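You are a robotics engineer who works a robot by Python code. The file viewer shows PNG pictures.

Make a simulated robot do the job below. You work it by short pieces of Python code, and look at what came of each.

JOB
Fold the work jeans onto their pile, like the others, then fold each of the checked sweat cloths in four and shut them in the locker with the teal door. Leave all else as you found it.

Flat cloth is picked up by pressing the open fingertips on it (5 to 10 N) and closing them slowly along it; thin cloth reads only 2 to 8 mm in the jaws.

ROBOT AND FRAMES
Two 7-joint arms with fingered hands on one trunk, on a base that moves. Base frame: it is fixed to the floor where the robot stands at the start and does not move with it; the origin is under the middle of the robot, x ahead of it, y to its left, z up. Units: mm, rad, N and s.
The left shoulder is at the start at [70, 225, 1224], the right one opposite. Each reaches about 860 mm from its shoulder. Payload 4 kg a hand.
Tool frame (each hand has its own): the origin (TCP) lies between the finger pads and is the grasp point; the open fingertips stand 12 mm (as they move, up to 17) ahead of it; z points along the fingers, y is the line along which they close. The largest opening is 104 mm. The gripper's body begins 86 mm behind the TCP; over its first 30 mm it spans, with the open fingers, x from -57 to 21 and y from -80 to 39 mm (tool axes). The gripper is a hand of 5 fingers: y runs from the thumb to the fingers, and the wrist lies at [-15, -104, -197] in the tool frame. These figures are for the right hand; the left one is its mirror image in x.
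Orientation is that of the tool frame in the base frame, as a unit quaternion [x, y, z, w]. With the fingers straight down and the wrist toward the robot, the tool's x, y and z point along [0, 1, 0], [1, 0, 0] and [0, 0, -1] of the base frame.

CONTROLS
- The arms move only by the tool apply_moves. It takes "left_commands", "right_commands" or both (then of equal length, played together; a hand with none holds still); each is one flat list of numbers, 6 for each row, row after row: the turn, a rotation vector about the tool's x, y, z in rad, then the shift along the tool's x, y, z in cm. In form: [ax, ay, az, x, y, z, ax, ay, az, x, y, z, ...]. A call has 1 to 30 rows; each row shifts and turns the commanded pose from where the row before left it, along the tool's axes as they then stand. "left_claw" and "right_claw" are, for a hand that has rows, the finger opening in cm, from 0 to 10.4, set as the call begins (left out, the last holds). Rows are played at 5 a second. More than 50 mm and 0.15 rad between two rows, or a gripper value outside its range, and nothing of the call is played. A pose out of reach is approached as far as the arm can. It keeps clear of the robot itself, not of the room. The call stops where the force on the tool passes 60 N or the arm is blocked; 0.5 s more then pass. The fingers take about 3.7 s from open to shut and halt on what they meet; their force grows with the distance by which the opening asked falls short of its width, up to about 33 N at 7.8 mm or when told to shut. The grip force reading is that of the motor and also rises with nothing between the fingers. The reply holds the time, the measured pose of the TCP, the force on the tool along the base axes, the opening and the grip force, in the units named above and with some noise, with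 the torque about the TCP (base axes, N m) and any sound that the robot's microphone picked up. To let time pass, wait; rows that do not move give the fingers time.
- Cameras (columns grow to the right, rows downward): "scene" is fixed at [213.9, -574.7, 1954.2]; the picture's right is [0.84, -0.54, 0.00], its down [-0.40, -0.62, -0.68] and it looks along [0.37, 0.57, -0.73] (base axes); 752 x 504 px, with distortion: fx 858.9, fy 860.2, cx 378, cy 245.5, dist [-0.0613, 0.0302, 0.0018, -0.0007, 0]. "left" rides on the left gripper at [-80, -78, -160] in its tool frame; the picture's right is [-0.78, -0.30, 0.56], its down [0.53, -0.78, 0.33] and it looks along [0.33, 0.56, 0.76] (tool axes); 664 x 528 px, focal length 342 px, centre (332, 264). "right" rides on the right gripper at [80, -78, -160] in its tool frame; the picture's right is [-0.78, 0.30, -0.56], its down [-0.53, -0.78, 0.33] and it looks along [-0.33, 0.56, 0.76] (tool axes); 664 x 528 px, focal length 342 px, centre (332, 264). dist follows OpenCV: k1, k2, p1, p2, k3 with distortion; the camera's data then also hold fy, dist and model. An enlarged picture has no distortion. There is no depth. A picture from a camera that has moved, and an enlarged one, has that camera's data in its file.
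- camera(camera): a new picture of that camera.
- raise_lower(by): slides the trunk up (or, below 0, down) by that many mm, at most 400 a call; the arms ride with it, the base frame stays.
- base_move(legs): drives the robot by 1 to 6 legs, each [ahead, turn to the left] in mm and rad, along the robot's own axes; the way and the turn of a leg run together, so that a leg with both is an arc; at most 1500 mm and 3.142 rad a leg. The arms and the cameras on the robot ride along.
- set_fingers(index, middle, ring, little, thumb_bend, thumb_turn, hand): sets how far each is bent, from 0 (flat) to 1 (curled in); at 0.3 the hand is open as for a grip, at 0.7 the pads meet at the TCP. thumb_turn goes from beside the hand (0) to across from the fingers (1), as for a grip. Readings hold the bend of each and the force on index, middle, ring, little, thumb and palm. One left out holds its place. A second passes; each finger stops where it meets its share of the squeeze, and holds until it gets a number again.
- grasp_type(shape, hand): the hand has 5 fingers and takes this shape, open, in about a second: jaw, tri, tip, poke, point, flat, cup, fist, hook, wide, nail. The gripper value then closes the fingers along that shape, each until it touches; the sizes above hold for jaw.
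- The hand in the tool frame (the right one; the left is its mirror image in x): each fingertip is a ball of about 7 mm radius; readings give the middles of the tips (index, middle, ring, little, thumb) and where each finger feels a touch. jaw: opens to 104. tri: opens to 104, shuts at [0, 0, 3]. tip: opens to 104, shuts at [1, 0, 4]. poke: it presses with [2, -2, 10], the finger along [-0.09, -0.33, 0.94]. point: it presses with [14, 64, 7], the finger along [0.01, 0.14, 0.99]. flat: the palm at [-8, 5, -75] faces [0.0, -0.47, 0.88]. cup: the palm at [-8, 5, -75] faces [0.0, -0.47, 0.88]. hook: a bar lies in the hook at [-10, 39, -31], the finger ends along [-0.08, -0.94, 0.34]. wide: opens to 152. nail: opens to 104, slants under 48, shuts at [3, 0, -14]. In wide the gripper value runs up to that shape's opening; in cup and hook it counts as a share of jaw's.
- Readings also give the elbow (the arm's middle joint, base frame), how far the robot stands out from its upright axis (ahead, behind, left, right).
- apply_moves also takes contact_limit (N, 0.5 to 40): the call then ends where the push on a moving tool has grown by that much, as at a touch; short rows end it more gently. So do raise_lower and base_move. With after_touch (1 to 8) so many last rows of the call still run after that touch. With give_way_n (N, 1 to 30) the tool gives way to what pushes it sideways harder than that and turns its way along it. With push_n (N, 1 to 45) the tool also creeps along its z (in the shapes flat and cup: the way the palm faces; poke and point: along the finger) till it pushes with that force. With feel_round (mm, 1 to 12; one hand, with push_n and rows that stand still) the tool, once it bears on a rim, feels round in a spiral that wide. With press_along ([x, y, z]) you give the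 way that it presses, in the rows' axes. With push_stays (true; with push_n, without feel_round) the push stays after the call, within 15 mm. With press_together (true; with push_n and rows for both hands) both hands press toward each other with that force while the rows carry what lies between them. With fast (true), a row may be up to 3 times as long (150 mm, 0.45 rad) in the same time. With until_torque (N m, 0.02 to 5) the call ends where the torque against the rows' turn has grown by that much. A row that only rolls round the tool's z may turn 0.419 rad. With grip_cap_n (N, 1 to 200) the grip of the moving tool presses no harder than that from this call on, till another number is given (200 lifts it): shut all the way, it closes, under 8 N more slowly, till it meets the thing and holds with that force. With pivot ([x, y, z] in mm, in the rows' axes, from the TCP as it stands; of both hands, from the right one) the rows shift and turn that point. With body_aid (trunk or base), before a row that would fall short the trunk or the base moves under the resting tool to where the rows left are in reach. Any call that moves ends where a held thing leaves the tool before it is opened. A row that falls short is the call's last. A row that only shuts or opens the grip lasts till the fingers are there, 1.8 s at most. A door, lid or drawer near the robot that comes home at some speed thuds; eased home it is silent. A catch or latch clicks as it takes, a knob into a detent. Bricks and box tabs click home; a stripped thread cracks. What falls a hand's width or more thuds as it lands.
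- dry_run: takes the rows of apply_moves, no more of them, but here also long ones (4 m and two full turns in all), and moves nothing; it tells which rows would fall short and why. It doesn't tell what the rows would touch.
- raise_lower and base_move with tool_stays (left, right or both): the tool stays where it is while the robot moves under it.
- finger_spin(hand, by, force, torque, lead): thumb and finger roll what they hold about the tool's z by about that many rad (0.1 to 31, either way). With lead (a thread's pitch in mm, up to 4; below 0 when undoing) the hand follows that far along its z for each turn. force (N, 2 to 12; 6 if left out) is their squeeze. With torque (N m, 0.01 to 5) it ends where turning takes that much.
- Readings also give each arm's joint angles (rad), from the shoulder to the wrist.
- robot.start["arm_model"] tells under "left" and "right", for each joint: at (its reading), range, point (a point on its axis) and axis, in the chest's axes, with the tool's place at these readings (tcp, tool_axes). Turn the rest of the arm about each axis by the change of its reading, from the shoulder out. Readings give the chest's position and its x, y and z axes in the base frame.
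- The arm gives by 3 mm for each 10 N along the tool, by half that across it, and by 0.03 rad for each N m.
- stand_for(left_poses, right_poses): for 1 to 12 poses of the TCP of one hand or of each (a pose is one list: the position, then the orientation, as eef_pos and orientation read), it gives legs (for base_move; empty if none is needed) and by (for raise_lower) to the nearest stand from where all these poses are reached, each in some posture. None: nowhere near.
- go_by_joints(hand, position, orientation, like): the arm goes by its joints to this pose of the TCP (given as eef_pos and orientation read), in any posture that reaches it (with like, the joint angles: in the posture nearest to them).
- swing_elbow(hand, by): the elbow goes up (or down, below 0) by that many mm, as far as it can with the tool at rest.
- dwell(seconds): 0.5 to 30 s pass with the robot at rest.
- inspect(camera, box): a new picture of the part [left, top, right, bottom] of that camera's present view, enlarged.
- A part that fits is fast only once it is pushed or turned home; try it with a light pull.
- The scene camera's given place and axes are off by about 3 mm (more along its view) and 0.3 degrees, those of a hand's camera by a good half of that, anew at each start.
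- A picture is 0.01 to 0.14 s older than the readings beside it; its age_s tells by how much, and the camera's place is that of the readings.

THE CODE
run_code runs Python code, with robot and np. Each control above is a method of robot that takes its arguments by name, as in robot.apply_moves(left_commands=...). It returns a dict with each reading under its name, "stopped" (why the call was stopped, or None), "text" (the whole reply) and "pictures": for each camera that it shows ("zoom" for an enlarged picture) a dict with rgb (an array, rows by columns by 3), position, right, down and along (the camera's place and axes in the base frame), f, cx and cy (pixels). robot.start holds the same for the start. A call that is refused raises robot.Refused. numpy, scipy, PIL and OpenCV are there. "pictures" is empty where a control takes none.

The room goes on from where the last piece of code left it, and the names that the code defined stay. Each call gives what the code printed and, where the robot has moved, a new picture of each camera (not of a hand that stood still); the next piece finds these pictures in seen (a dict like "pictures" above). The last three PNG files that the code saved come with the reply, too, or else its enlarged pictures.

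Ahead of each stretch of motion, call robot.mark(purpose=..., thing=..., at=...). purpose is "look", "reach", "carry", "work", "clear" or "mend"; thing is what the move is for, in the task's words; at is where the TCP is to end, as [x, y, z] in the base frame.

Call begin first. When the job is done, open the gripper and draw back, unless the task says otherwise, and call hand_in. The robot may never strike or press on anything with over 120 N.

Request:
begin()

```text
The code runs in /workdir/runs/start0.
time_s: 0.0
left_eef_pos: [552.4, 228.8, 1181.9]
left_orientation: [0.707, 0.707, 0.0, 0.0]
left_wrist_force: [0.0, 0.0, 0.0]
left_wrist_torque: [0.0, 0.0, 0.0]
left_grip_width: 103.6
left_finger_force: 0.1
left_shape: jaw
left_bend: [0.3, 0.3, 0.3, 0.3, 0.3, 0.97]
left_finger forces: [0.1, 0.1, 0.1, 0.0, 0.0, 0.0]
left_fingertips: [[-5.8, 58.0, 3.1], [10.8, 58.9, 3.5], [28.1, 59.9, -0.2], [42.5, 57.1, -20.2], [0.1, -58.7, 2.2]]
left_joint angles: [1.611, 0.901, -1.119, 1.885, -1.929, 1.641, -2.253]
left_elbow: [289.0, 472.0, 1241.0]
right_eef_pos: [503.0, -231.7, 1169.8]
right_orientation: [0.706, 0.708, 0.0, 0.0]
right_wrist_force: [0.0, 0.0, 0.0]
right_wrist_torque: [0.0, 0.0, 0.0]
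right_grip_width: 103.7
right_finger_force: 0.0
right_shape: jaw
right_bend: [0.3, 0.3, 0.3, 0.3, 0.3, 0.97]
right_finger forces: [0.0, 0.0, 0.0, 0.0, 0.0, 0.0]
right_fingertips: [[6.0, 58.9, 2.5], [-11.2, 58.3, 3.1], [-27.6, 59.1, 0.4], [-43.1, 57.3, -18.8], [-0.7, -59.3, 2.5]]
right_joint angles: [1.536, 0.986, -1.028, 2.079, -1.906, 1.698, -2.171]
right_elbow: [267.0, -491.0, 1227.0]
trunk travel left (down, up): [-719.0, 221.0]
robot x, y, heading: [-1.3, -1.6, 0.0]
stands out: [630.0, 270.0, 550.0, 570.0]
chest position: [0.2, -0.0, 1223.6]
chest axes: [[1.0, 0.0, -0.0002], [0.0, 1.0, 0.0], [0.0002, 0.0, 1.0]]
at 0 s; pictures: scene, right, left
```

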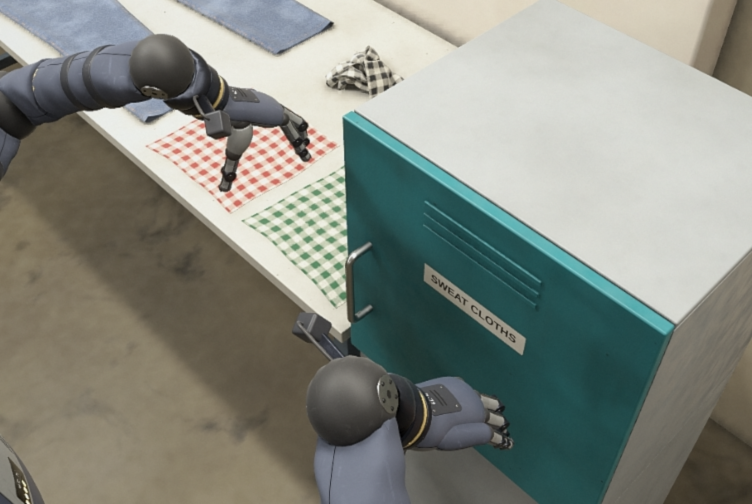

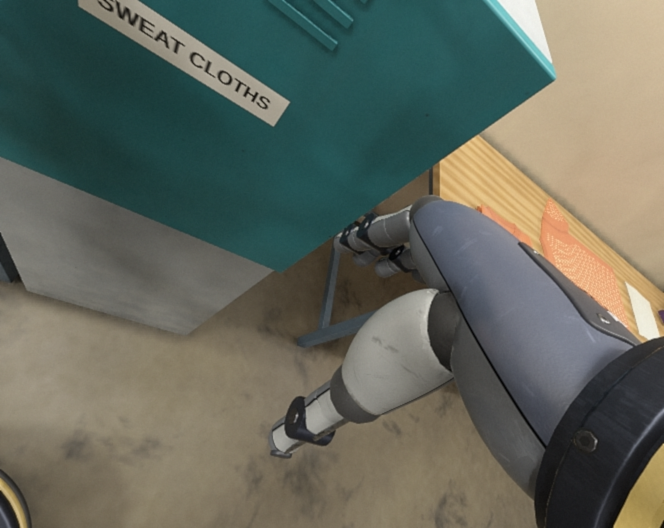

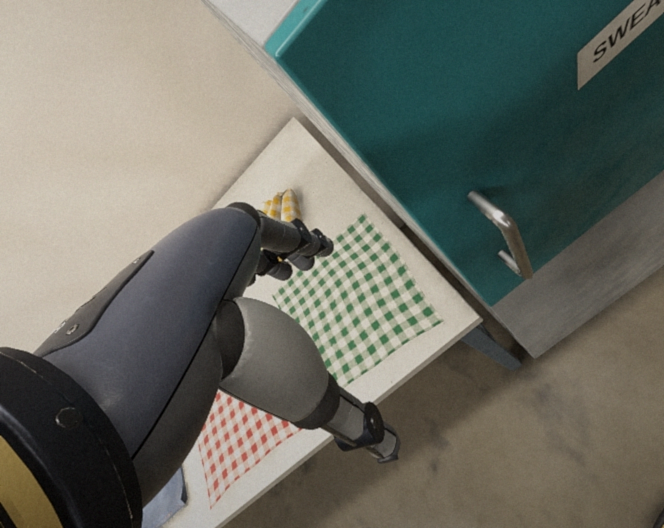

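```python
print(robot.start.keys())
for k,v in robot.start['pictures'].items():
    print(k,{a:(b if a!='rgb' else b.shape) for a,b in v.items()})
print(robot.start['arm_model'])
from PIL import Image
r=robot.inspect(camera='scene',box=[0,0,376,252]); Image.fromarray(r['pictures']['zoom']['rgb']).save('a.png')
print(r['text'])
r=robot.inspect(camera='scene',box=[130,30,430,330]); Image.fromarray(r['pictures']['zoom']['rgb']).save('b.png')
r=robot.inspect(camera='left',box=[130,100,530,528]); Image.fromarray(r['pictures']['zoom']['rgb']).save('c.png')
```

```text
dict_keys(['stopped', 'text', 'time_s', 'left_eef_pos', 'left_orientation', 'left_wrist_force', 'left_wrist_torque', 'left_grip_width', 'left_finger_force', 'left_shape', 'left_bend', 'left_finger forces', 'left_fingertips', 'left_joint angles', 'left_elbow', 'right_eef_pos', 'right_orientation', 'right_wrist_force', 'right_wrist_torque', 'right_grip_width', 'right_finger_force', 'right_shape', 'right_bend', 'right_finger forces', 'right_fingertips', 'right_joint angles', 'right_elbow', 'trunk travel left (down, up)', 'robot x, y, heading', 'stands out', 'chest position', 'chest axes', 'pictures', 'arm_model'])
scene {'position': array([ 213.9, -574.7, 1954.2]), 'right': array([ 0.8414, -0.5404,  0.    ]), 'down': array([-0.3969, -0.6179, -0.6788]), 'along': array([ 0.3668,  0.5711, -0.7344]), 'f': 858.9, 'cx': 378.0, 'cy': 245.5, 'fy': 860.2, 'dist': array([-0.0613,  0.0302,  0.0018, -0.0007,  0.    ]), 'model': 'radial', 'age_s': 0.025, 'rgb': (504, 752, 3)}
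right {'position': array([ 425.6, -152. , 1330.4]), 'right': array([ 0.2983, -0.7749,  0.5573]), 'down': array([-0.7753, -0.5373, -0.332 ]), 'along': array([ 0.5567, -0.3331, -0.761 ]), 'f': 341.7, 'cx': 332.0, 'cy': 264.0, 'age_s': 0.03, 'rgb': (528, 664, 3)}
left {'position': array([ 475. ,  149.7, 1342.2]), 'right': array([-0.2945, -0.7768, -0.5566]), 'down': array([-0.7775,  0.5335, -0.3331]), 'along': array([ 0.5557,  0.3347, -0.761 ]), 'f': 341.7, 'cx': 332.0, 'cy': 264.0, 'age_s': 0.037, 'rgb': (528, 664, 3)}
{'left': {'at': [1.61164, 0.89989, -1.11911, 1.88478, -1.92841, 1.64009, -2.25322], 'range': [[-1.15192, 2.96706], [-0.40143, 2.56563], [-2.56563, 2.56563], [0.03491, 2.51327], [-2.86234, 2.86234], [-2.00713, 2.00713], [-3.00197, 3.00197]], 'point': [[69.8, 155.0, 0.1], [69.8, 225.0, 0.1], [131.3, 302.6, 2.6], [288.5, 472.3, 17.8], [350.3, 407.0, 64.2], [447.4, 243.9, 155.8], [480.5, 243.8, 111.9]], 'axis': [[0.0, -1.0, 0.0], [-0.0409, 0.0, 0.9992], [-0.6211, -0.7833, -0.0254], [0.3784, -0.2713, -0.885], [-0.4609, 0.7739, -0.4343], [0.6195, 0.631, 0.467], [-0.602, 0.0001, 0.7985]], 'slides': [False, False, False, False, False, False, False], 'tcp': [551.9, 228.8, -41.4], 'tool_axes': [[-0.0003, 1.0, -0.0003], [1.0, 0.0003, 0.0003], [0.0003, -0.0003, -1.0]]}, 'right': {'at': [1.53554, 0.98559, -1.02835, 2.07904, -1.90642, 1.69821, -2.17171], 'range': [[-1.15192, 2.96706], [-0.40143, 2.56563], [-2.56563, 2.56563], [0.03491, 2.51327], [-2.86234, 2.86234], [-2.00713, 2.00713], [-3.00197, 3.00197]], 'point': [[69.8, -155.0, 0.1], [69.8, -225.0, 0.1], [124.4, -307.5, -1.8], [266.6, -490.6, 3.5], [320.1, -419.3, 51.4], [398.2, -246.7, 143.8], [431.3, -246.7, 99.9]], 'axis': [[0.0, -1.0, 0.0], [-0.0351, 0.0, -0.9994], [0.552, -0.8336, -0.0194], [-0.4, -0.2852, 0.871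], [0.3704, 0.819, 0.4382], [-0.6598, 0.5641, -0.4965], [0.6015, 0.0004, -0.7989]], 'slides': [False, False, False, False, False, False, False], 'tcp': [502.5, -231.7, -53.5], 'tool_axes': [[-0.0016, 1.0, -0.0007], [1.0, 0.0016, -0.0004], [-0.0004, -0.0007, -1.0]]}}
1.97 times; it has an f, cx and cy of its own
at 0 s; pictures: a.png, b.png, c.png
```

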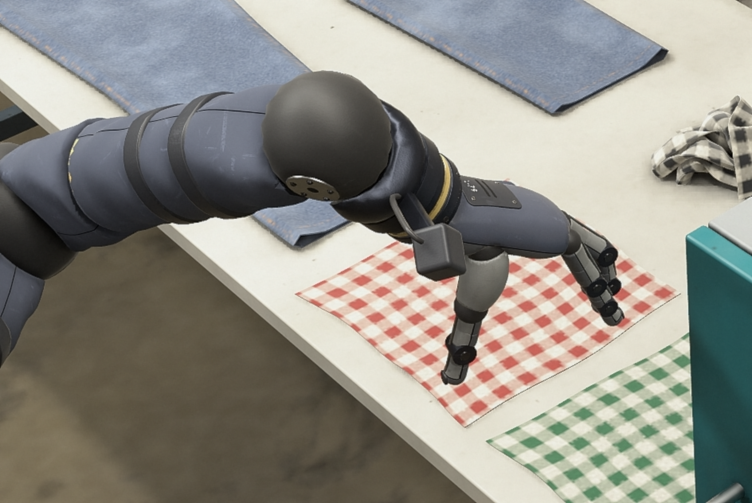

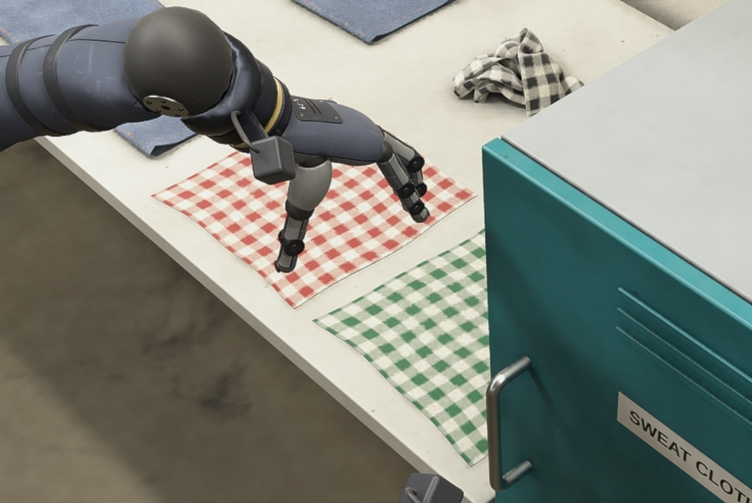

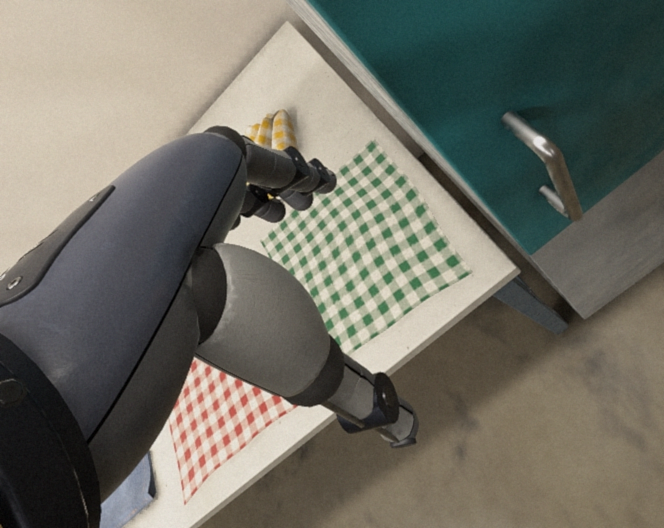

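```python
import cv2
from scipy.spatial.transform import Rotation as R
def ray(p,u,v):
    fx=p['f']; fy=p.get('fy',fx)
    if 'dist' in p and p['dist'] is not None:
        K=np.array([[fx,0,p['cx']],[0,fy,p['cy']],[0,0,1.]])
        x,y=cv2.undistortPoints(np.array([[[u,v]]],float),K,np.array(p['dist']))[0,0]
    else:
        x=(u-p['cx'])/fx; y=(v-p['cy'])/fy
    d=np.array(p['right'])*x+np.array(p['down'])*y+np.array(p['along'])
    return np.array(p['position'],float),d/np.linalg.norm(d)
def onz(p,u,v,z):
    o,d=ray(p,u,v); return o+d*(z-o[2])/d[2]
def onx(p,u,v,x):
    o,d=ray(p,u,v); return o+d*(x-o[0])/d[0]
def tri(*obs):
    A=np.zeros((3,3));b=np.zeros(3);L=[]
    for p,u,v in obs:
        o,d=ray(p,u,v);M=np.eye(3)-np.outer(d,d);A+=M;b+=M@o;L.append((o,M))
    X=np.linalg.solve(A,b)
    return X.round(1),[round(float(np.linalg.norm(M@(X-o))),1) for o,M in L]
def proj(p,X):
    X=np.atleast_2d(np.array(X,float))-np.array(p['position'])
    c=np.stack([X@np.array(p['right']),X@np.array(p['down']),X@np.array(p['along'])],1)
    x=c[:,0]/c[:,2];y=c[:,1]/c[:,2]
    if 'dist' in p and p['dist'] is not None:
        k1,k2,p1,p2,k3=p['dist'];r2=x*x+y*y;f=1+k1*r2+k2*r2**2+k3*r2**3
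        x,y=x*f+2*p1*x*y+p2*(r2+2*x*x),y*f+p1*(r2+2*y*y)+2*p2*x*y
    return np.stack([x*p['f']+p['cx'],y*p.get('fy',p['f'])+p['cy'],c[:,2]],1)
def ortho(p,z,x0,x1,y0,y1,s=1.0,name=None,grid=50):
    # top view: up = +x, left = +y
    xs=np.arange(x1,x0,-1/s);ys=np.arange(y1,y0,-1/s)
    XX,YY=np.meshgrid(xs,ys,indexing='ij')
    uv=proj(p,np.stack([XX.ravel(),YY.ravel(),np.full(XX.size,z)],1))
    uv[uv[:,2]<=0,:2]=-1000
    mu=uv[:,0].reshape(XX.shape).astype(np.float32);mv=uv[:,1].reshape(XX.shape).astype(np.float32)
    im=cv2.remap(np.ascontiguousarray(p['rgb']),mu,mv,cv2.INTER_CUBIC)
    if grid:
        ov=im.copy()
        for x in range(int(np.ceil(x0/grid))*grid,int(x1),grid):
            r_=int(round((x1-x)*s));cv2.line(ov,(0,r_),(im.shape[1],r_),(0,255,255),1)
        for y in range(int(np.ceil(y0/grid))*grid,int(y1),grid):
            c_=int(round((y1-y)*s));cv2.line(ov,(c_,0),(c_,im.shape[0]),(0,255,255),1)
        im=cv2.addWeighted(ov,0.35,im,0.65,0)
        for x in range(int(np.ceil(x0/grid))*grid,int(x1),grid):
            r_=int(round((x1-x)*s));cv2.putText(im,str(x),(2,r_-2),0,0.4,(255,0,255),1)
        for y in range(int(np.ceil(y0/grid))*grid,int(y1),grid):
            c_=int(round((y1-y)*s));cv2.putText(im,str(y),(c_+2,12),0,0.4,(255,0,255),1)
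    if name: Image.fromarray(im).save(name)
    return im
S=robot.start['pictures']
print(tri((S['scene'],146,146),(S['left'],209,508)))
print(tri((S['scene'],335,306),(S['left'],443,322)))
print('handle top',tri((S['scene'],370,246),(S['left'],473,197)))
print('handle bot',tri((S['scene'],369,308),(S['left'],502,254)))
print('door top left',tri((S['scene'],344,117),(S['left'],279,57)))
print('door top right',tri((S['scene'],669,336),(S['right'],554,80)))
print('label',tri((S['scene'],524,339),(S['right'],290,101)))
print('label',tri((S['scene'],425,263),(S['left'],578,52)))
```

```text
(array([551.7, 870. , 759.8]), [3.5, 3.5])
(array([652.3, 243.5, 800.6]), [0.6, 0.6])
handle top (array([ 649.2,  122.5, 1065.2]), [1.2, 1.2])
handle bot (array([647.2, 122.6, 927.5]), [1.9, 1.9])
door top left (array([ 640.7,  169.5, 1268.2]), [1.1, 1.1])
door top right (array([ 735.7, -299.6, 1270.1]), [2.7, 2.7])
label (array([ 696.3, -148.5, 1123.4]), [3.1, 3.1])
label (array([ 668.7,   18.5, 1116.3]), [1.3, 1.3])
at 0 s; pictures: none, as the robot has not moved
```

```python
zs=robot.inspect(camera='scene',box=[130,100,380,330])['pictures']['zoom']
zl=robot.inspect(camera='left',box=[150,280,500,528])['pictures']['zoom']
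Image.fromarray(zs['rgb']).save('a.png');Image.fromarray(zl['rgb']).save('b.png')
a=ortho(S['scene'],780,350,1350,100,1700,0.6)
b=ortho(S['left'],780,350,1350,100,1700,0.6)
Image.fromarray(np.vstack([a,b])).save('c.png')
```

```text
at 0 s; pictures: a.png, b.png, c.png
```

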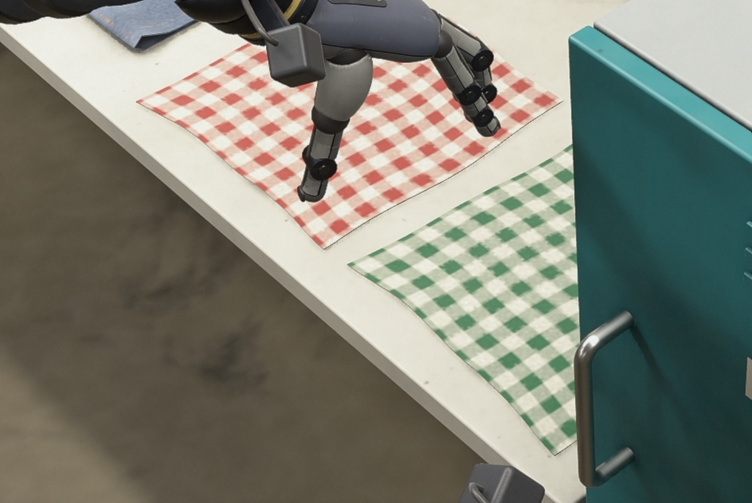

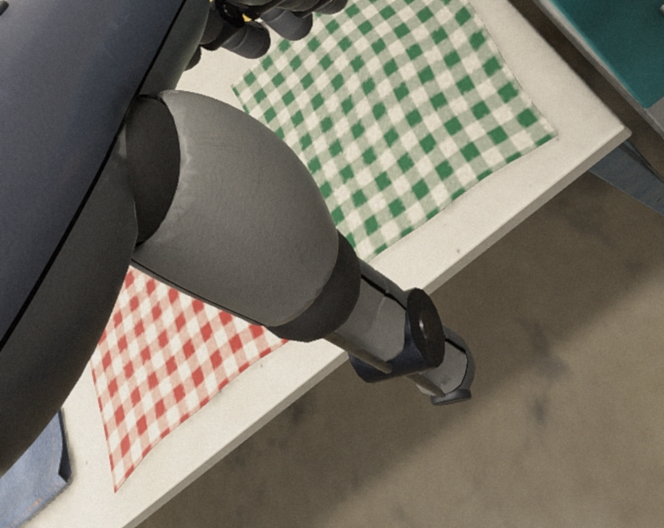

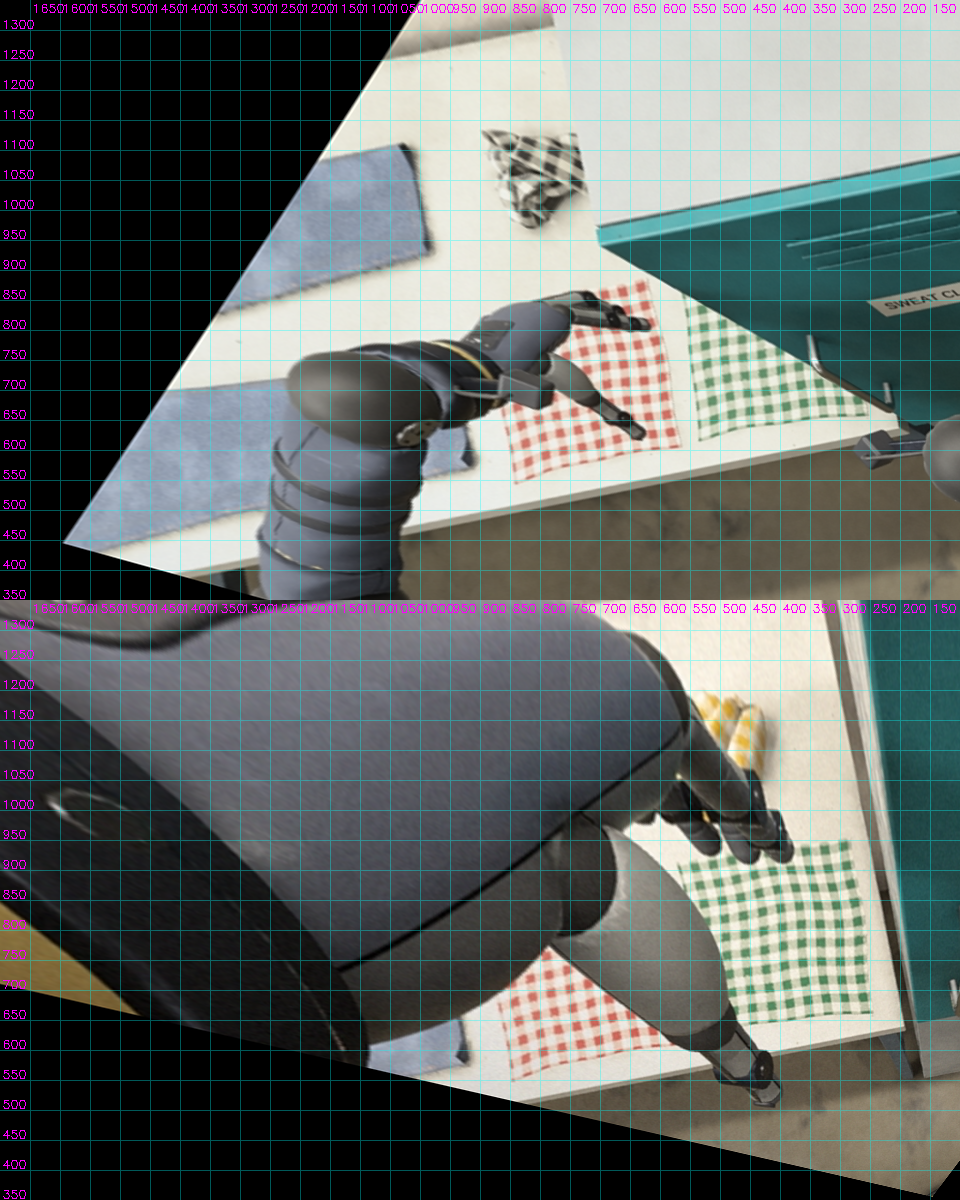

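```python
print(tri((zs,137,102),(zl,115,492)))
print(tri((zs,553,455),(zl,556,135)))
print(tri((zs,427,383),(zl,458,251)))
print(robot.start['text'])
for u,v in [(0,23),(100,111),(200,198),(300,287),(340,323)]: print(onz(S['scene'],u,v,785).round())
print(onz(zl,631,131,785),onz(zl,120,527,785), onz(S['left'],295,117,785))
print(onz(S['scene'],380,0,785),onz(S['scene'],458,46,785))
```

```text
(array([548.4, 860.1, 765.6]), [2.2, 2.2])
(array([654.4, 243.6, 794.8]), [2.0, 2.0])
(array([607.7, 368.4, 788.7]), [1.6, 1.6])
time_s: 0.0
left_eef_pos: [552.4, 228.8, 1181.9]
left_orientation: [0.707, 0.707, 0.0, 0.0]
left_wrist_force: [0.0, 0.0, 0.0]
left_wrist_torque: [0.0, 0.0, 0.0]
left_grip_width: 103.6
left_finger_force: 0.1
left_shape: jaw
left_bend: [0.3, 0.3, 0.3, 0.3, 0.3, 0.97]
left_finger forces: [0.1, 0.1, 0.1, 0.0, 0.0, 0.0]
left_fingertips: [[-5.8, 58.0, 3.1], [10.8, 58.9, 3.5], [28.1, 59.9, -0.2], [42.5, 57.1, -20.2], [0.1, -58.7, 2.2]]
left_joint angles: [1.611, 0.901, -1.119, 1.885, -1.929, 1.641, -2.253]
left_elbow: [289.0, 472.0, 1241.0]
right_eef_pos: [503.0, -231.7, 1169.8]
right_orientation: [0.706, 0.708, 0.0, 0.0]
right_wrist_force: [0.0, 0.0, 0.0]
right_wrist_torque: [0.0, 0.0, 0.0]
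right_grip_width: 103.7
right_finger_force: 0.0
right_shape: jaw
right_bend: [0.3, 0.3, 0.3, 0.3, 0.3, 0.97]
right_finger forces: [0.0, 0.0, 0.0, 0.0, 0.0, 0.0]
right_fingertips: [[6.0, 58.9, 2.5], [-11.2, 58.3, 3.1], [-27.6, 59.1, 0.4], [-43.1, 57.3, -18.8], [-0.7, -59.3, 2.5]]
right_joint angles: [1.536, 0.986, -1.028, 2.079, -1.906, 1.698, -2.171]
right_elbow: [267.0, -491.0, 1227.0]
trunk travel left (down, up): [-719.0, 221.0]
robot x, y, heading: [-1.3, -1.6, 0.0]
stands out: [630.0, 270.0, 550.0, 570.0]
chest position: [0.2, -0.0, 1223.6]
chest axes: [[1.0, 0.0, -0.0002], [0.0, 1.0, 0.0], [0.0002, 0.0, 1.0]]
[ 415. 1476.  785.]
[ 503. 1000.  785.]
[573. 630. 785.]
[627. 325. 785.]
[646. 218. 785.]
[633.50646129 190.60595999 785.        ] [514.63583211 836.3946651  785.        ] [1396.69078198  338.92274322  785.        ]
[1260.42527523 1045.04980123  785.        ] [1305.91199941  773.91731349  785.        ]
at 0 s; pictures: none, as the robot has not moved
```

```python
r=robot.inspect(camera='right',box=[400,100,664,360]); Image.fromarray(r['pictures']['zoom']['rgb']).save('a.png')
r=robot.inspect(camera='scene',box=[280,10,480,130]); Image.fromarray(r['pictures']['zoom']['rgb']).save('b.png')
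r=robot.inspect(camera='scene',box=[0,0,200,130]); Image.fromarray(r['pictures']['zoom']['rgb']).save('c.png')
```

```text
at 0 s; pictures: a.png, b.png, c.png
```

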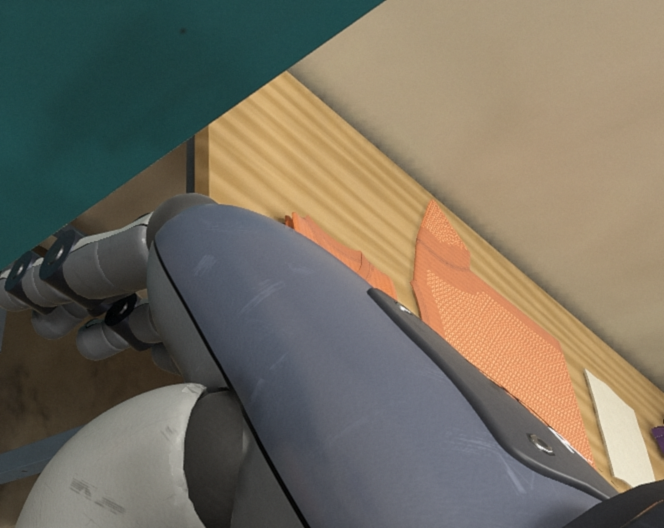

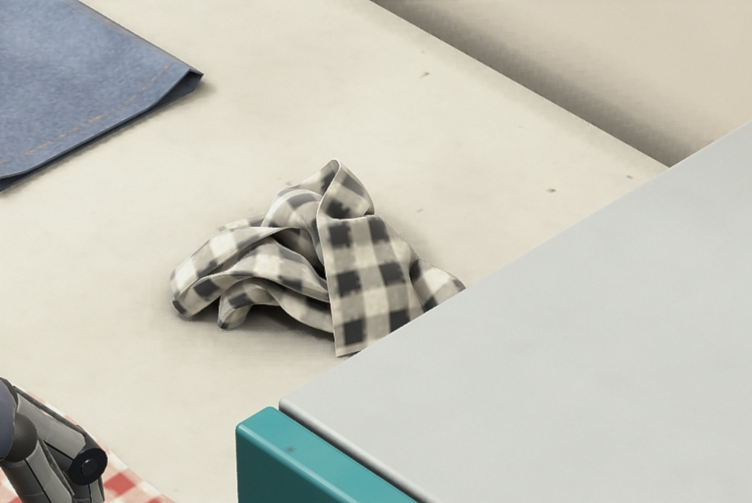

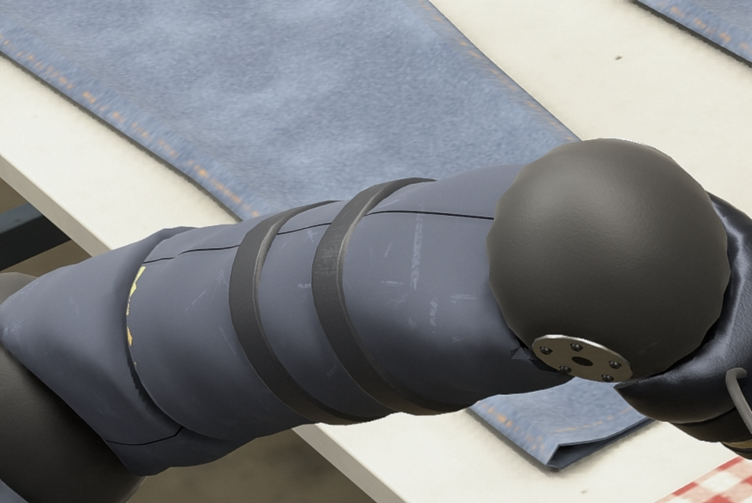

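```python
def simlegs(legs,x=0,y=0,h=0,n=30):
    out=[]
    for d,a in legs:
        for i in range(n):
            hh=h+a/n/2; x+=d/n*np.cos(hh); y+=d/n*np.sin(hh); h+=a/n; out.append((x,y,h))
    return np.array(out)
def segd(P,a,b):
    a=np.array(a,float);b=np.array(b,float);t=np.clip((P-a)@(b-a)/((b-a)@(b-a)),0,1);return np.linalg.norm(P-(a+t[:,None]*(b-a)),axis=1)
pts={'relbow':((267,-491),75),'rhand':((560,-275),25),'lhand':((610,270),25),'lelbow':((289,472),75)}
for legs in ([[-150,1.0],[500,0.75],[200,0]],[[-120,1.2],[600,0.55]],[[-100,1.5],[650,0.25]]):
    T=simlegs(legs);print(legs,T[-1].round(2))
    for k,((px,py),r_) in pts.items():
        P=np.stack([T[:,0]+px*np.cos(T[:,2])-py*np.sin(T[:,2]),T[:,1]+px*np.sin(T[:,2])+py*np.cos(T[:,2])],1)
        print('  ',k,round(min(segd(P,(640,169),(736,-300)).min(),segd(P,(640,169),(1050,250)).min())-r_))
```

```text
[[-150, 1.0], [500, 0.75], [200, 0]] [-66.86 606.88   1.75]
   relbow 70
   rhand 92
   lhand 104
   lelbow 411
[[-120, 1.2], [600, 0.55]] [-36.54 525.99   1.75]
   relbow 78
   rhand 69
   lhand 108
   lelbow 413
[[-100, 1.5], [650, 0.25]] [-101.63  585.4     1.75]
   relbow 98
   rhand 52
   lhand 114
   lelbow 418
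at 0 s; pictures: none, as the robot has not moved
```

```python
robot.mark(purpose='reach',thing='work jeans',at=[70,1250,1170])
r=robot.base_move(legs=[[-150,1.0],[500,0.75],[330,0]])
print(r['text'])
```

```text
time_s: 7.6
left_eef_pos: [-375.0, 1248.5, 1181.4]
left_orientation: [-0.074, 0.997, -0.001, 0.0]
left_wrist_force: [2.5, 1.9, 0.1]
left_wrist_torque: [-0.14, 0.26, 0.32]
left_grip_width: 103.7
left_finger_force: 0.0
left_shape: jaw
left_bend: [0.3, 0.3, 0.3, 0.3, 0.3, 0.97]
left_finger forces: [0.0, 0.0, 0.0, 0.0, 0.0, 0.0]
left_fingertips: [[-5.8, 58.0, 3.1], [10.8, 58.9, 3.5], [28.1, 59.9, -0.2], [42.5, 57.1, -20.2], [0.1, -58.7, 2.2]]
left_joint angles: [1.613, 0.899, -1.119, 1.885, -1.929, 1.641, -2.253]
left_elbow: [-577.0, 951.0, 1241.0]
right_eef_pos: [87.4, 1267.5, 1169.3]
right_orientation: [-0.075, 0.997, -0.001, 0.001]
right_wrist_force: [-0.5, -0.5, -0.3]
right_wrist_torque: [0.03, -0.13, -0.1]
right_grip_width: 103.7
right_finger_force: 0.2
right_shape: jaw
right_bend: [0.3, 0.3, 0.3, 0.3, 0.3, 0.97]
right_finger forces: [0.0, 0.0, 0.0, 0.1, 0.0, 0.0]
right_fingertips: [[6.0, 58.9, 2.5], [-11.2, 58.3, 3.1], [-27.6, 59.1, 0.4], [-43.1, 57.3, -18.8], [-0.7, -59.3, 2.5]]
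right_joint angles: [1.536, 0.984, -1.028, 2.079, -1.908, 1.698, -2.171]
right_elbow: [379.0, 1071.0, 1227.0]
trunk travel left (down, up): [-719.0, 221.0]
robot x, y, heading: [-69.5, 734.5, 1.716]
stands out: [630.0, 270.0, 550.0, 570.0]
chest position: [-67.6, 736.2, 1223.5]
chest axes: [[-0.1473, 0.9891, -0.0012], [-0.9891, -0.1473, -0.0003], [-0.0005, 0.0012, 1.0]]
at 8 s; pictures: scene, right, left
```

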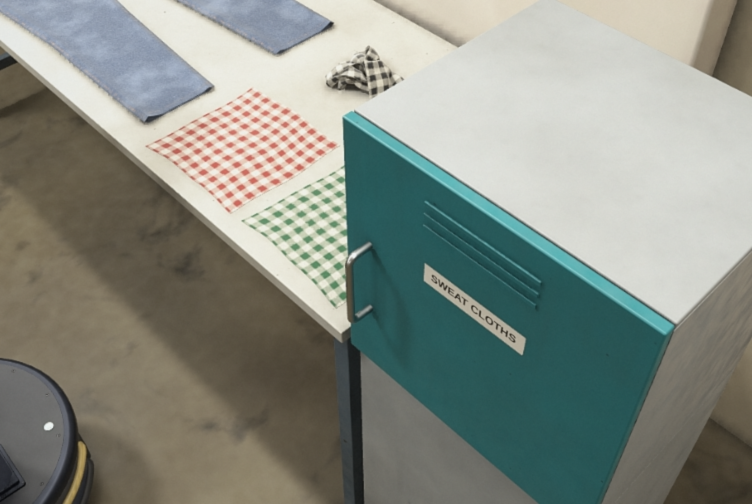

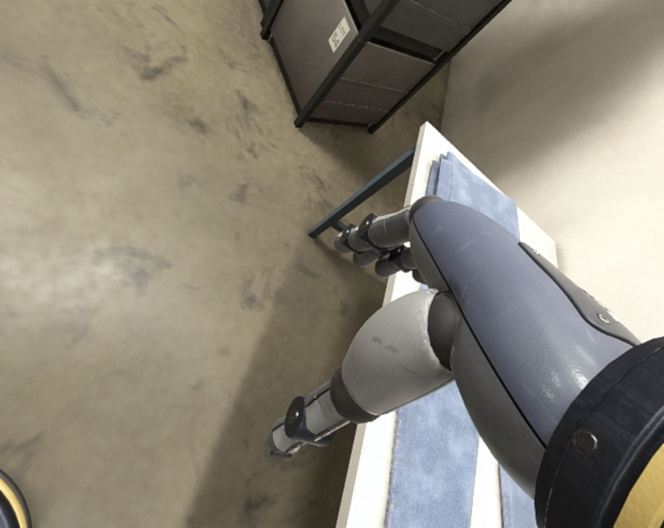

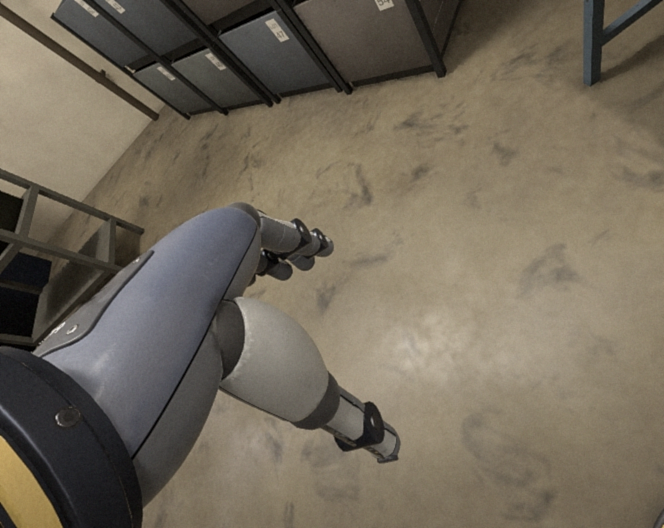

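```python
P1=dict(seen)
r=robot.inspect(camera='right',box=[400,100,580,290]); z1=r['pictures']['zoom'];Image.fromarray(z1['rgb']).save('a.png')
zs1=robot.inspect(camera='scene',box=[0,0,376,252])['pictures']['zoom']
zs2=robot.inspect(camera='scene',box=[130,70,400,330])['pictures']['zoom']
ortho(P1['right'],782,0,1300,800,2900,0.5,'b.png',grid=100)
ortho(P1['scene'],782,350,1350,100,1700,0.7,'c.png');
```

```text
at 8 s; pictures: a.png, b.png, c.png
```

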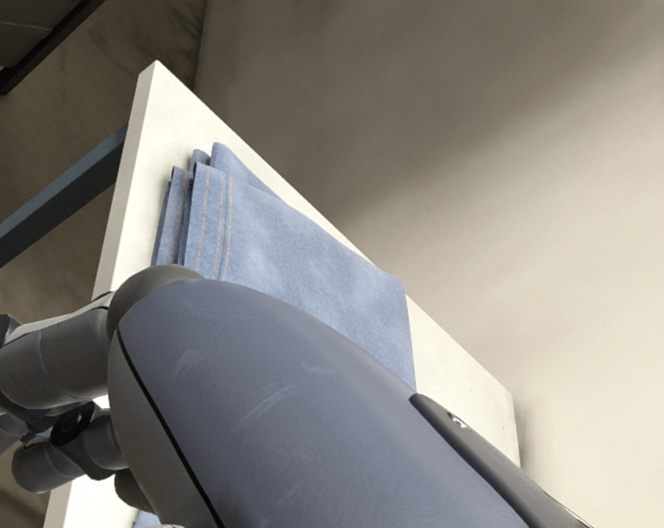

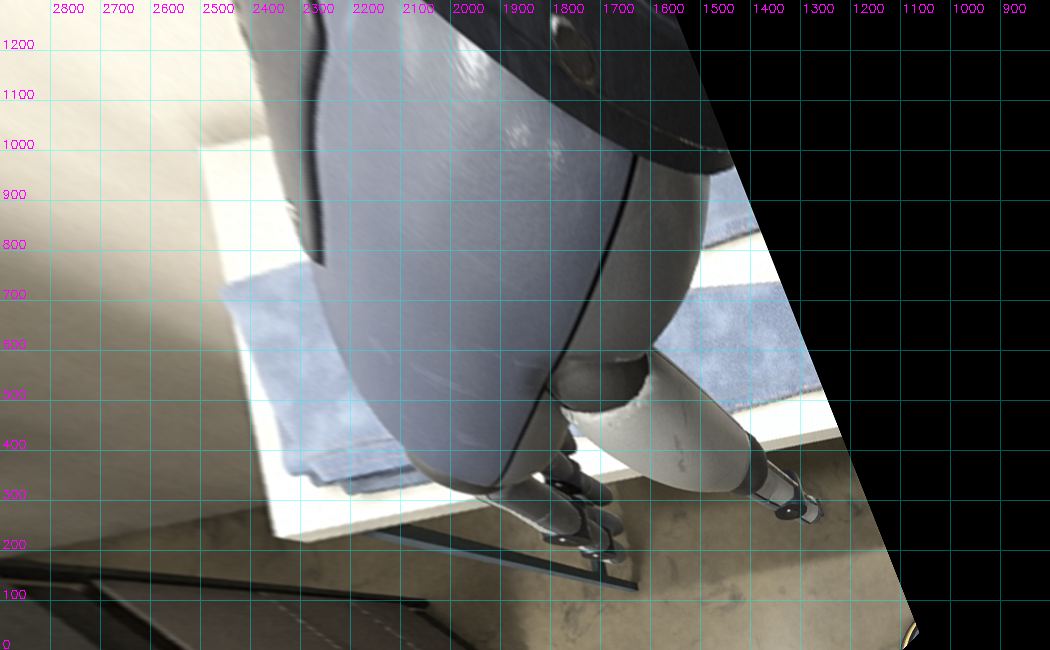

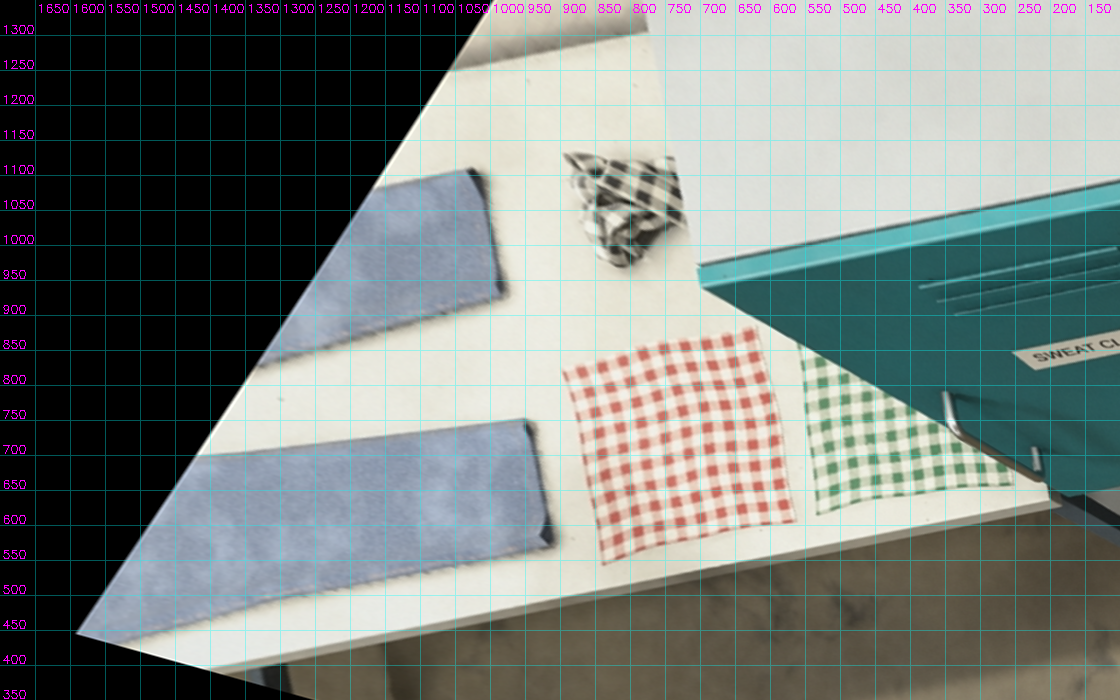

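```python
TH=np.radians(11.0); O=np.array([641.,190.])
NH=np.array([np.cos(TH),np.sin(TH)]); UH=np.array([-np.sin(TH),np.cos(TH)])
def T2B(n,u,z): return np.array([*(O+n*NH+u*UH),z])
def B2T(p): p=np.array(p,float); return np.array([(p[:2]-O)@NH,(p[:2]-O)@UH,p[2] if len(p)>2 else 0])
def tcam(p):
    q=dict(p); Rz=R.from_euler('z',-TH).as_matrix()
    q['position']=B2T(p['position'])
    for k in ('right','down','along'): q[k]=Rz@np.array(p[k])
    return q
def rob(r):
    x,y,h=r['robot x, y, heading']; t=B2T([x,y]); return np.array([t[0],t[1],h-TH])
robot.mark(purpose='reach',thing='work jeans',at=list(T2B(0,1400,1170)))
r=robot.base_move(legs=[[340,0],[195,-0.74]])
print(rob(r))
```

```text
[-5.03170326e+02  1.18691642e+03  7.84013782e-01]
at 12 s; pictures: scene, right, left
```

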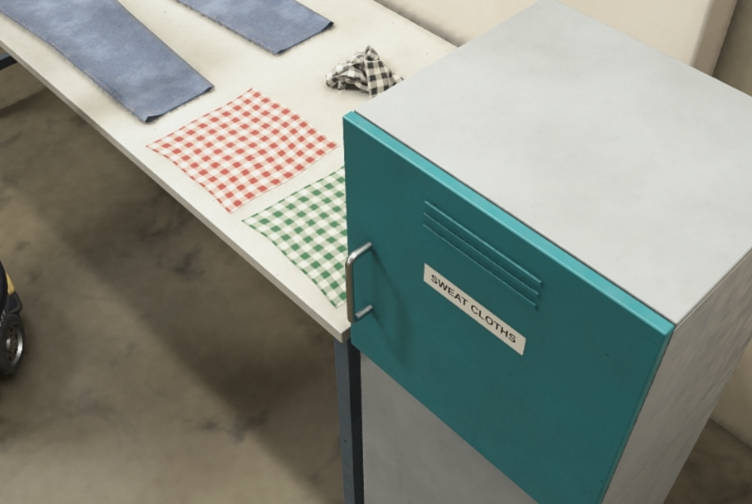

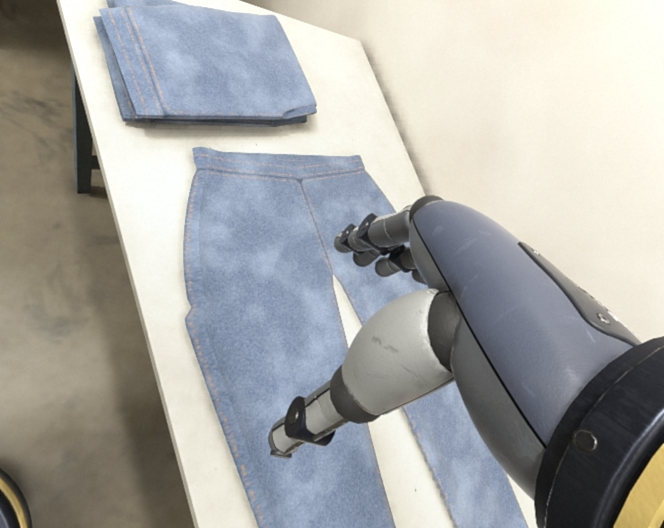

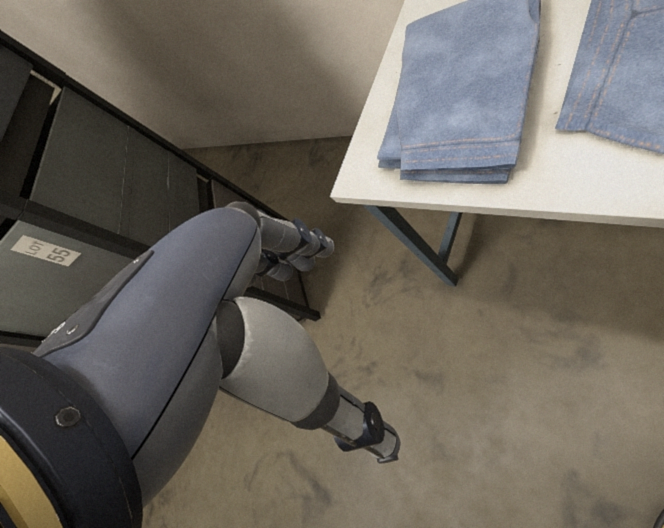

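```python
P2=dict(seen)
def zoom(cam,box,name=None):
    p=robot.inspect(camera=cam,box=[int(b) for b in box])['pictures']['zoom']
    if name: Image.fromarray(p['rgb']).save(name)
    return p
zp1=zoom('right',[85,0,330,150],'a.png')
zp2=zoom('left',[365,0,560,200],'b.png')
zp3=zoom('right',[225,70,335,140],'c.png')
```

```text
at 12 s; pictures: a.png, b.png, c.png
```

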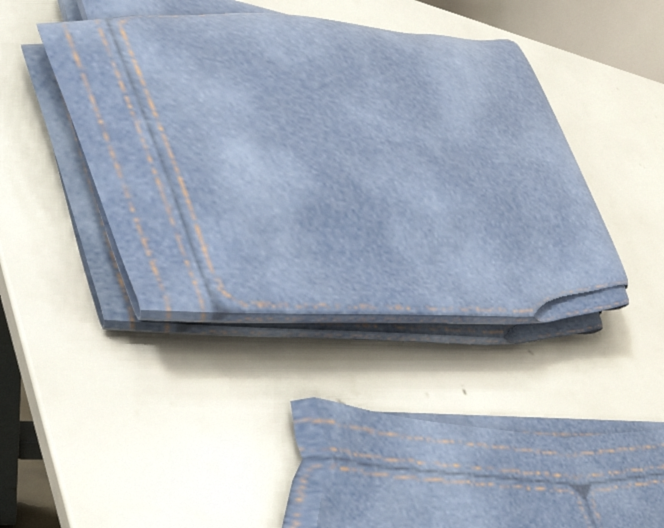

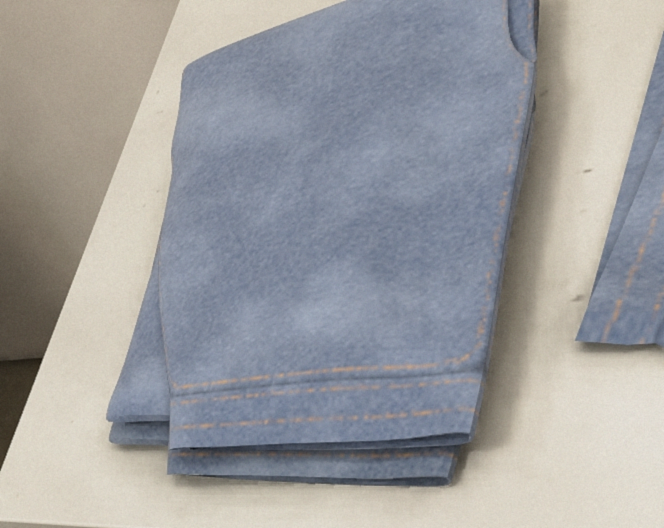

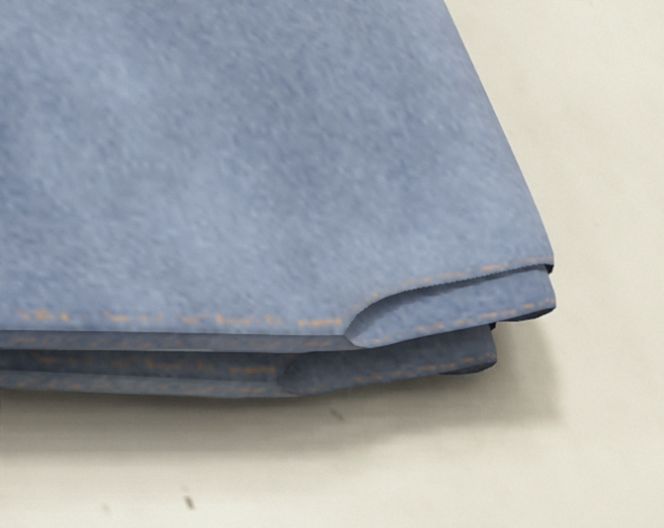

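```python
L2=tcam(P2['left']);R2=tcam(P2['right']);ZP1=tcam(zp1);ZP2=tcam(zp2)
print('table corner',tri((L2,331,196),(tcam(z1),156,60)))
print('top waist right',tri((ZP1,140,311),(ZP2,472,432)))
print('top waist left',tri((ZP1,39,23),(ZP2,169,447)))
print('low waist right',tri((ZP1,106,322),(ZP2,452,477)))
print('low waist left',tri((ZP1,21,44),(ZP2,167,473)))
print('far left',tri((ZP1,514,41),(ZP2,183,68)))
print('notch',tri((ZP1,535,317),(ZP2,530,62)))
print('jeans waist near',tri((ZP1,291,401),(ZP2,576,341)))
print('spot',tri((ZP1,463,393),(ZP2,587,170)))
print('seam T',tri((R2,301,180),(L2,633,13)))
ortho(R2,785,-50,850,950,2250,0.8,'a.png',grid=50)
ortho(L2,815,-50,600,1650,2250,1.2,'b.png',grid=50)
ortho(ZP1,815,-50,600,1650,2250,1.2,'c.png',grid=50);
```

```text
table corner (array([ -11.5, 2138.7,  809.2]), [2.5, 2.5])
top waist right (array([  46.4, 1768. ,  846.4]), [0.7, 0.7])
top waist left (array([  35.4, 1958.9,  849.1]), [1.0, 1.0])
low waist right (array([  34.1, 1780.1,  818.5]), [1.4, 1.4])
low waist left (array([  29.5, 1970. ,  823.4]), [0.6, 0.6])
far left (array([ 392.4, 2069.8,  852.2]), [1.1, 1.1])
notch (array([ 318. , 1798.5,  843.7]), [0.8, 0.8])
jeans waist near (array([ 127.9, 1735.8,  814.4]), [1.5, 1.5])
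spot (array([ 261.9, 1757.6,  804. ]), [0.3, 0.3])
seam T (array([ 336.9, 1675.1,  807.2]), [1.5, 1.5])
at 12 s; pictures: a.png, b.png, c.png
```

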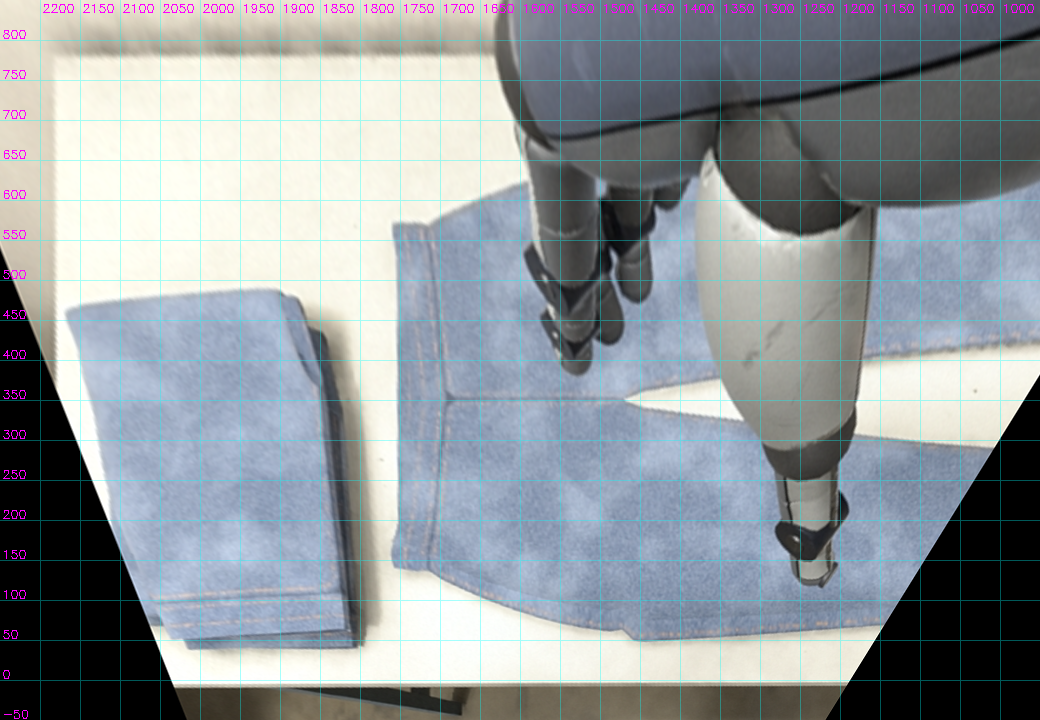

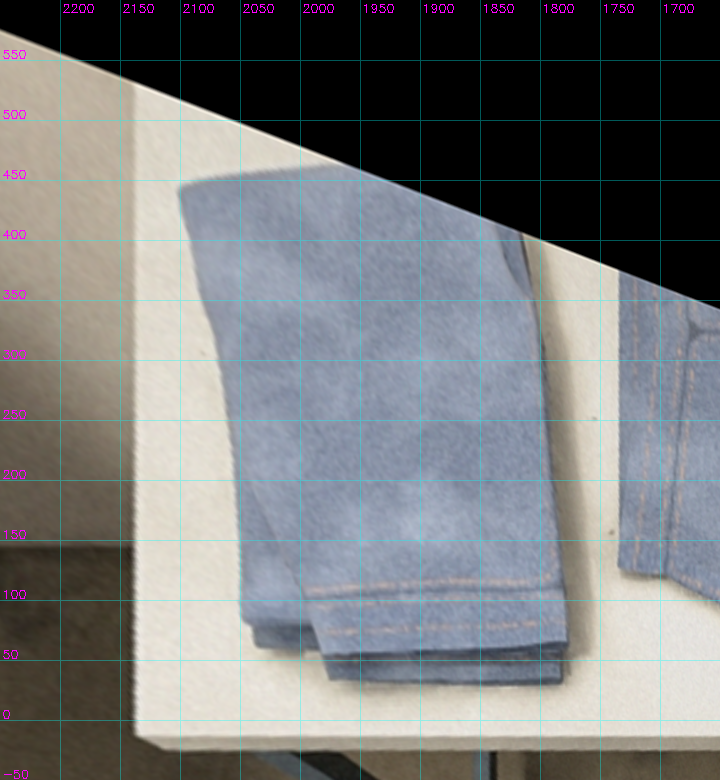

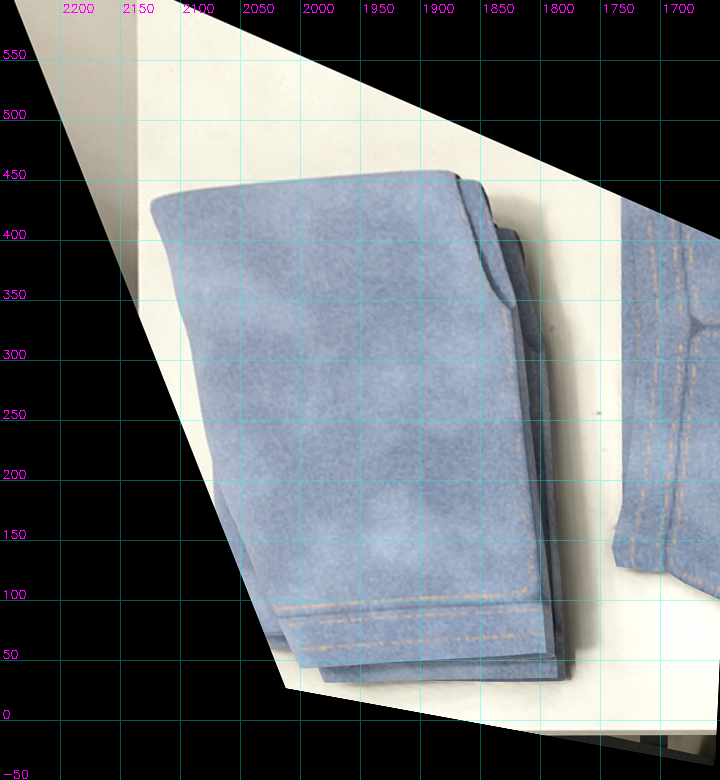

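```python
def zoom2(cam,box,name,g=0.7,k=1.4):
    p=zoom(cam,box); im=(255*(p['rgb']/255.)**g).astype(np.uint8)
    Image.fromarray(cv2.resize(im,None,fx=k,fy=k,interpolation=cv2.INTER_CUBIC)).save(name); return p
zoom2('left',[370,120,460,192],'a.png')
zoom2('left',[450,120,540,192],'b.png')
zoom2('right',[110,80,230,140],'c.png');
```

```text
at 12 s; pictures: a.png, b.png, c.png
```

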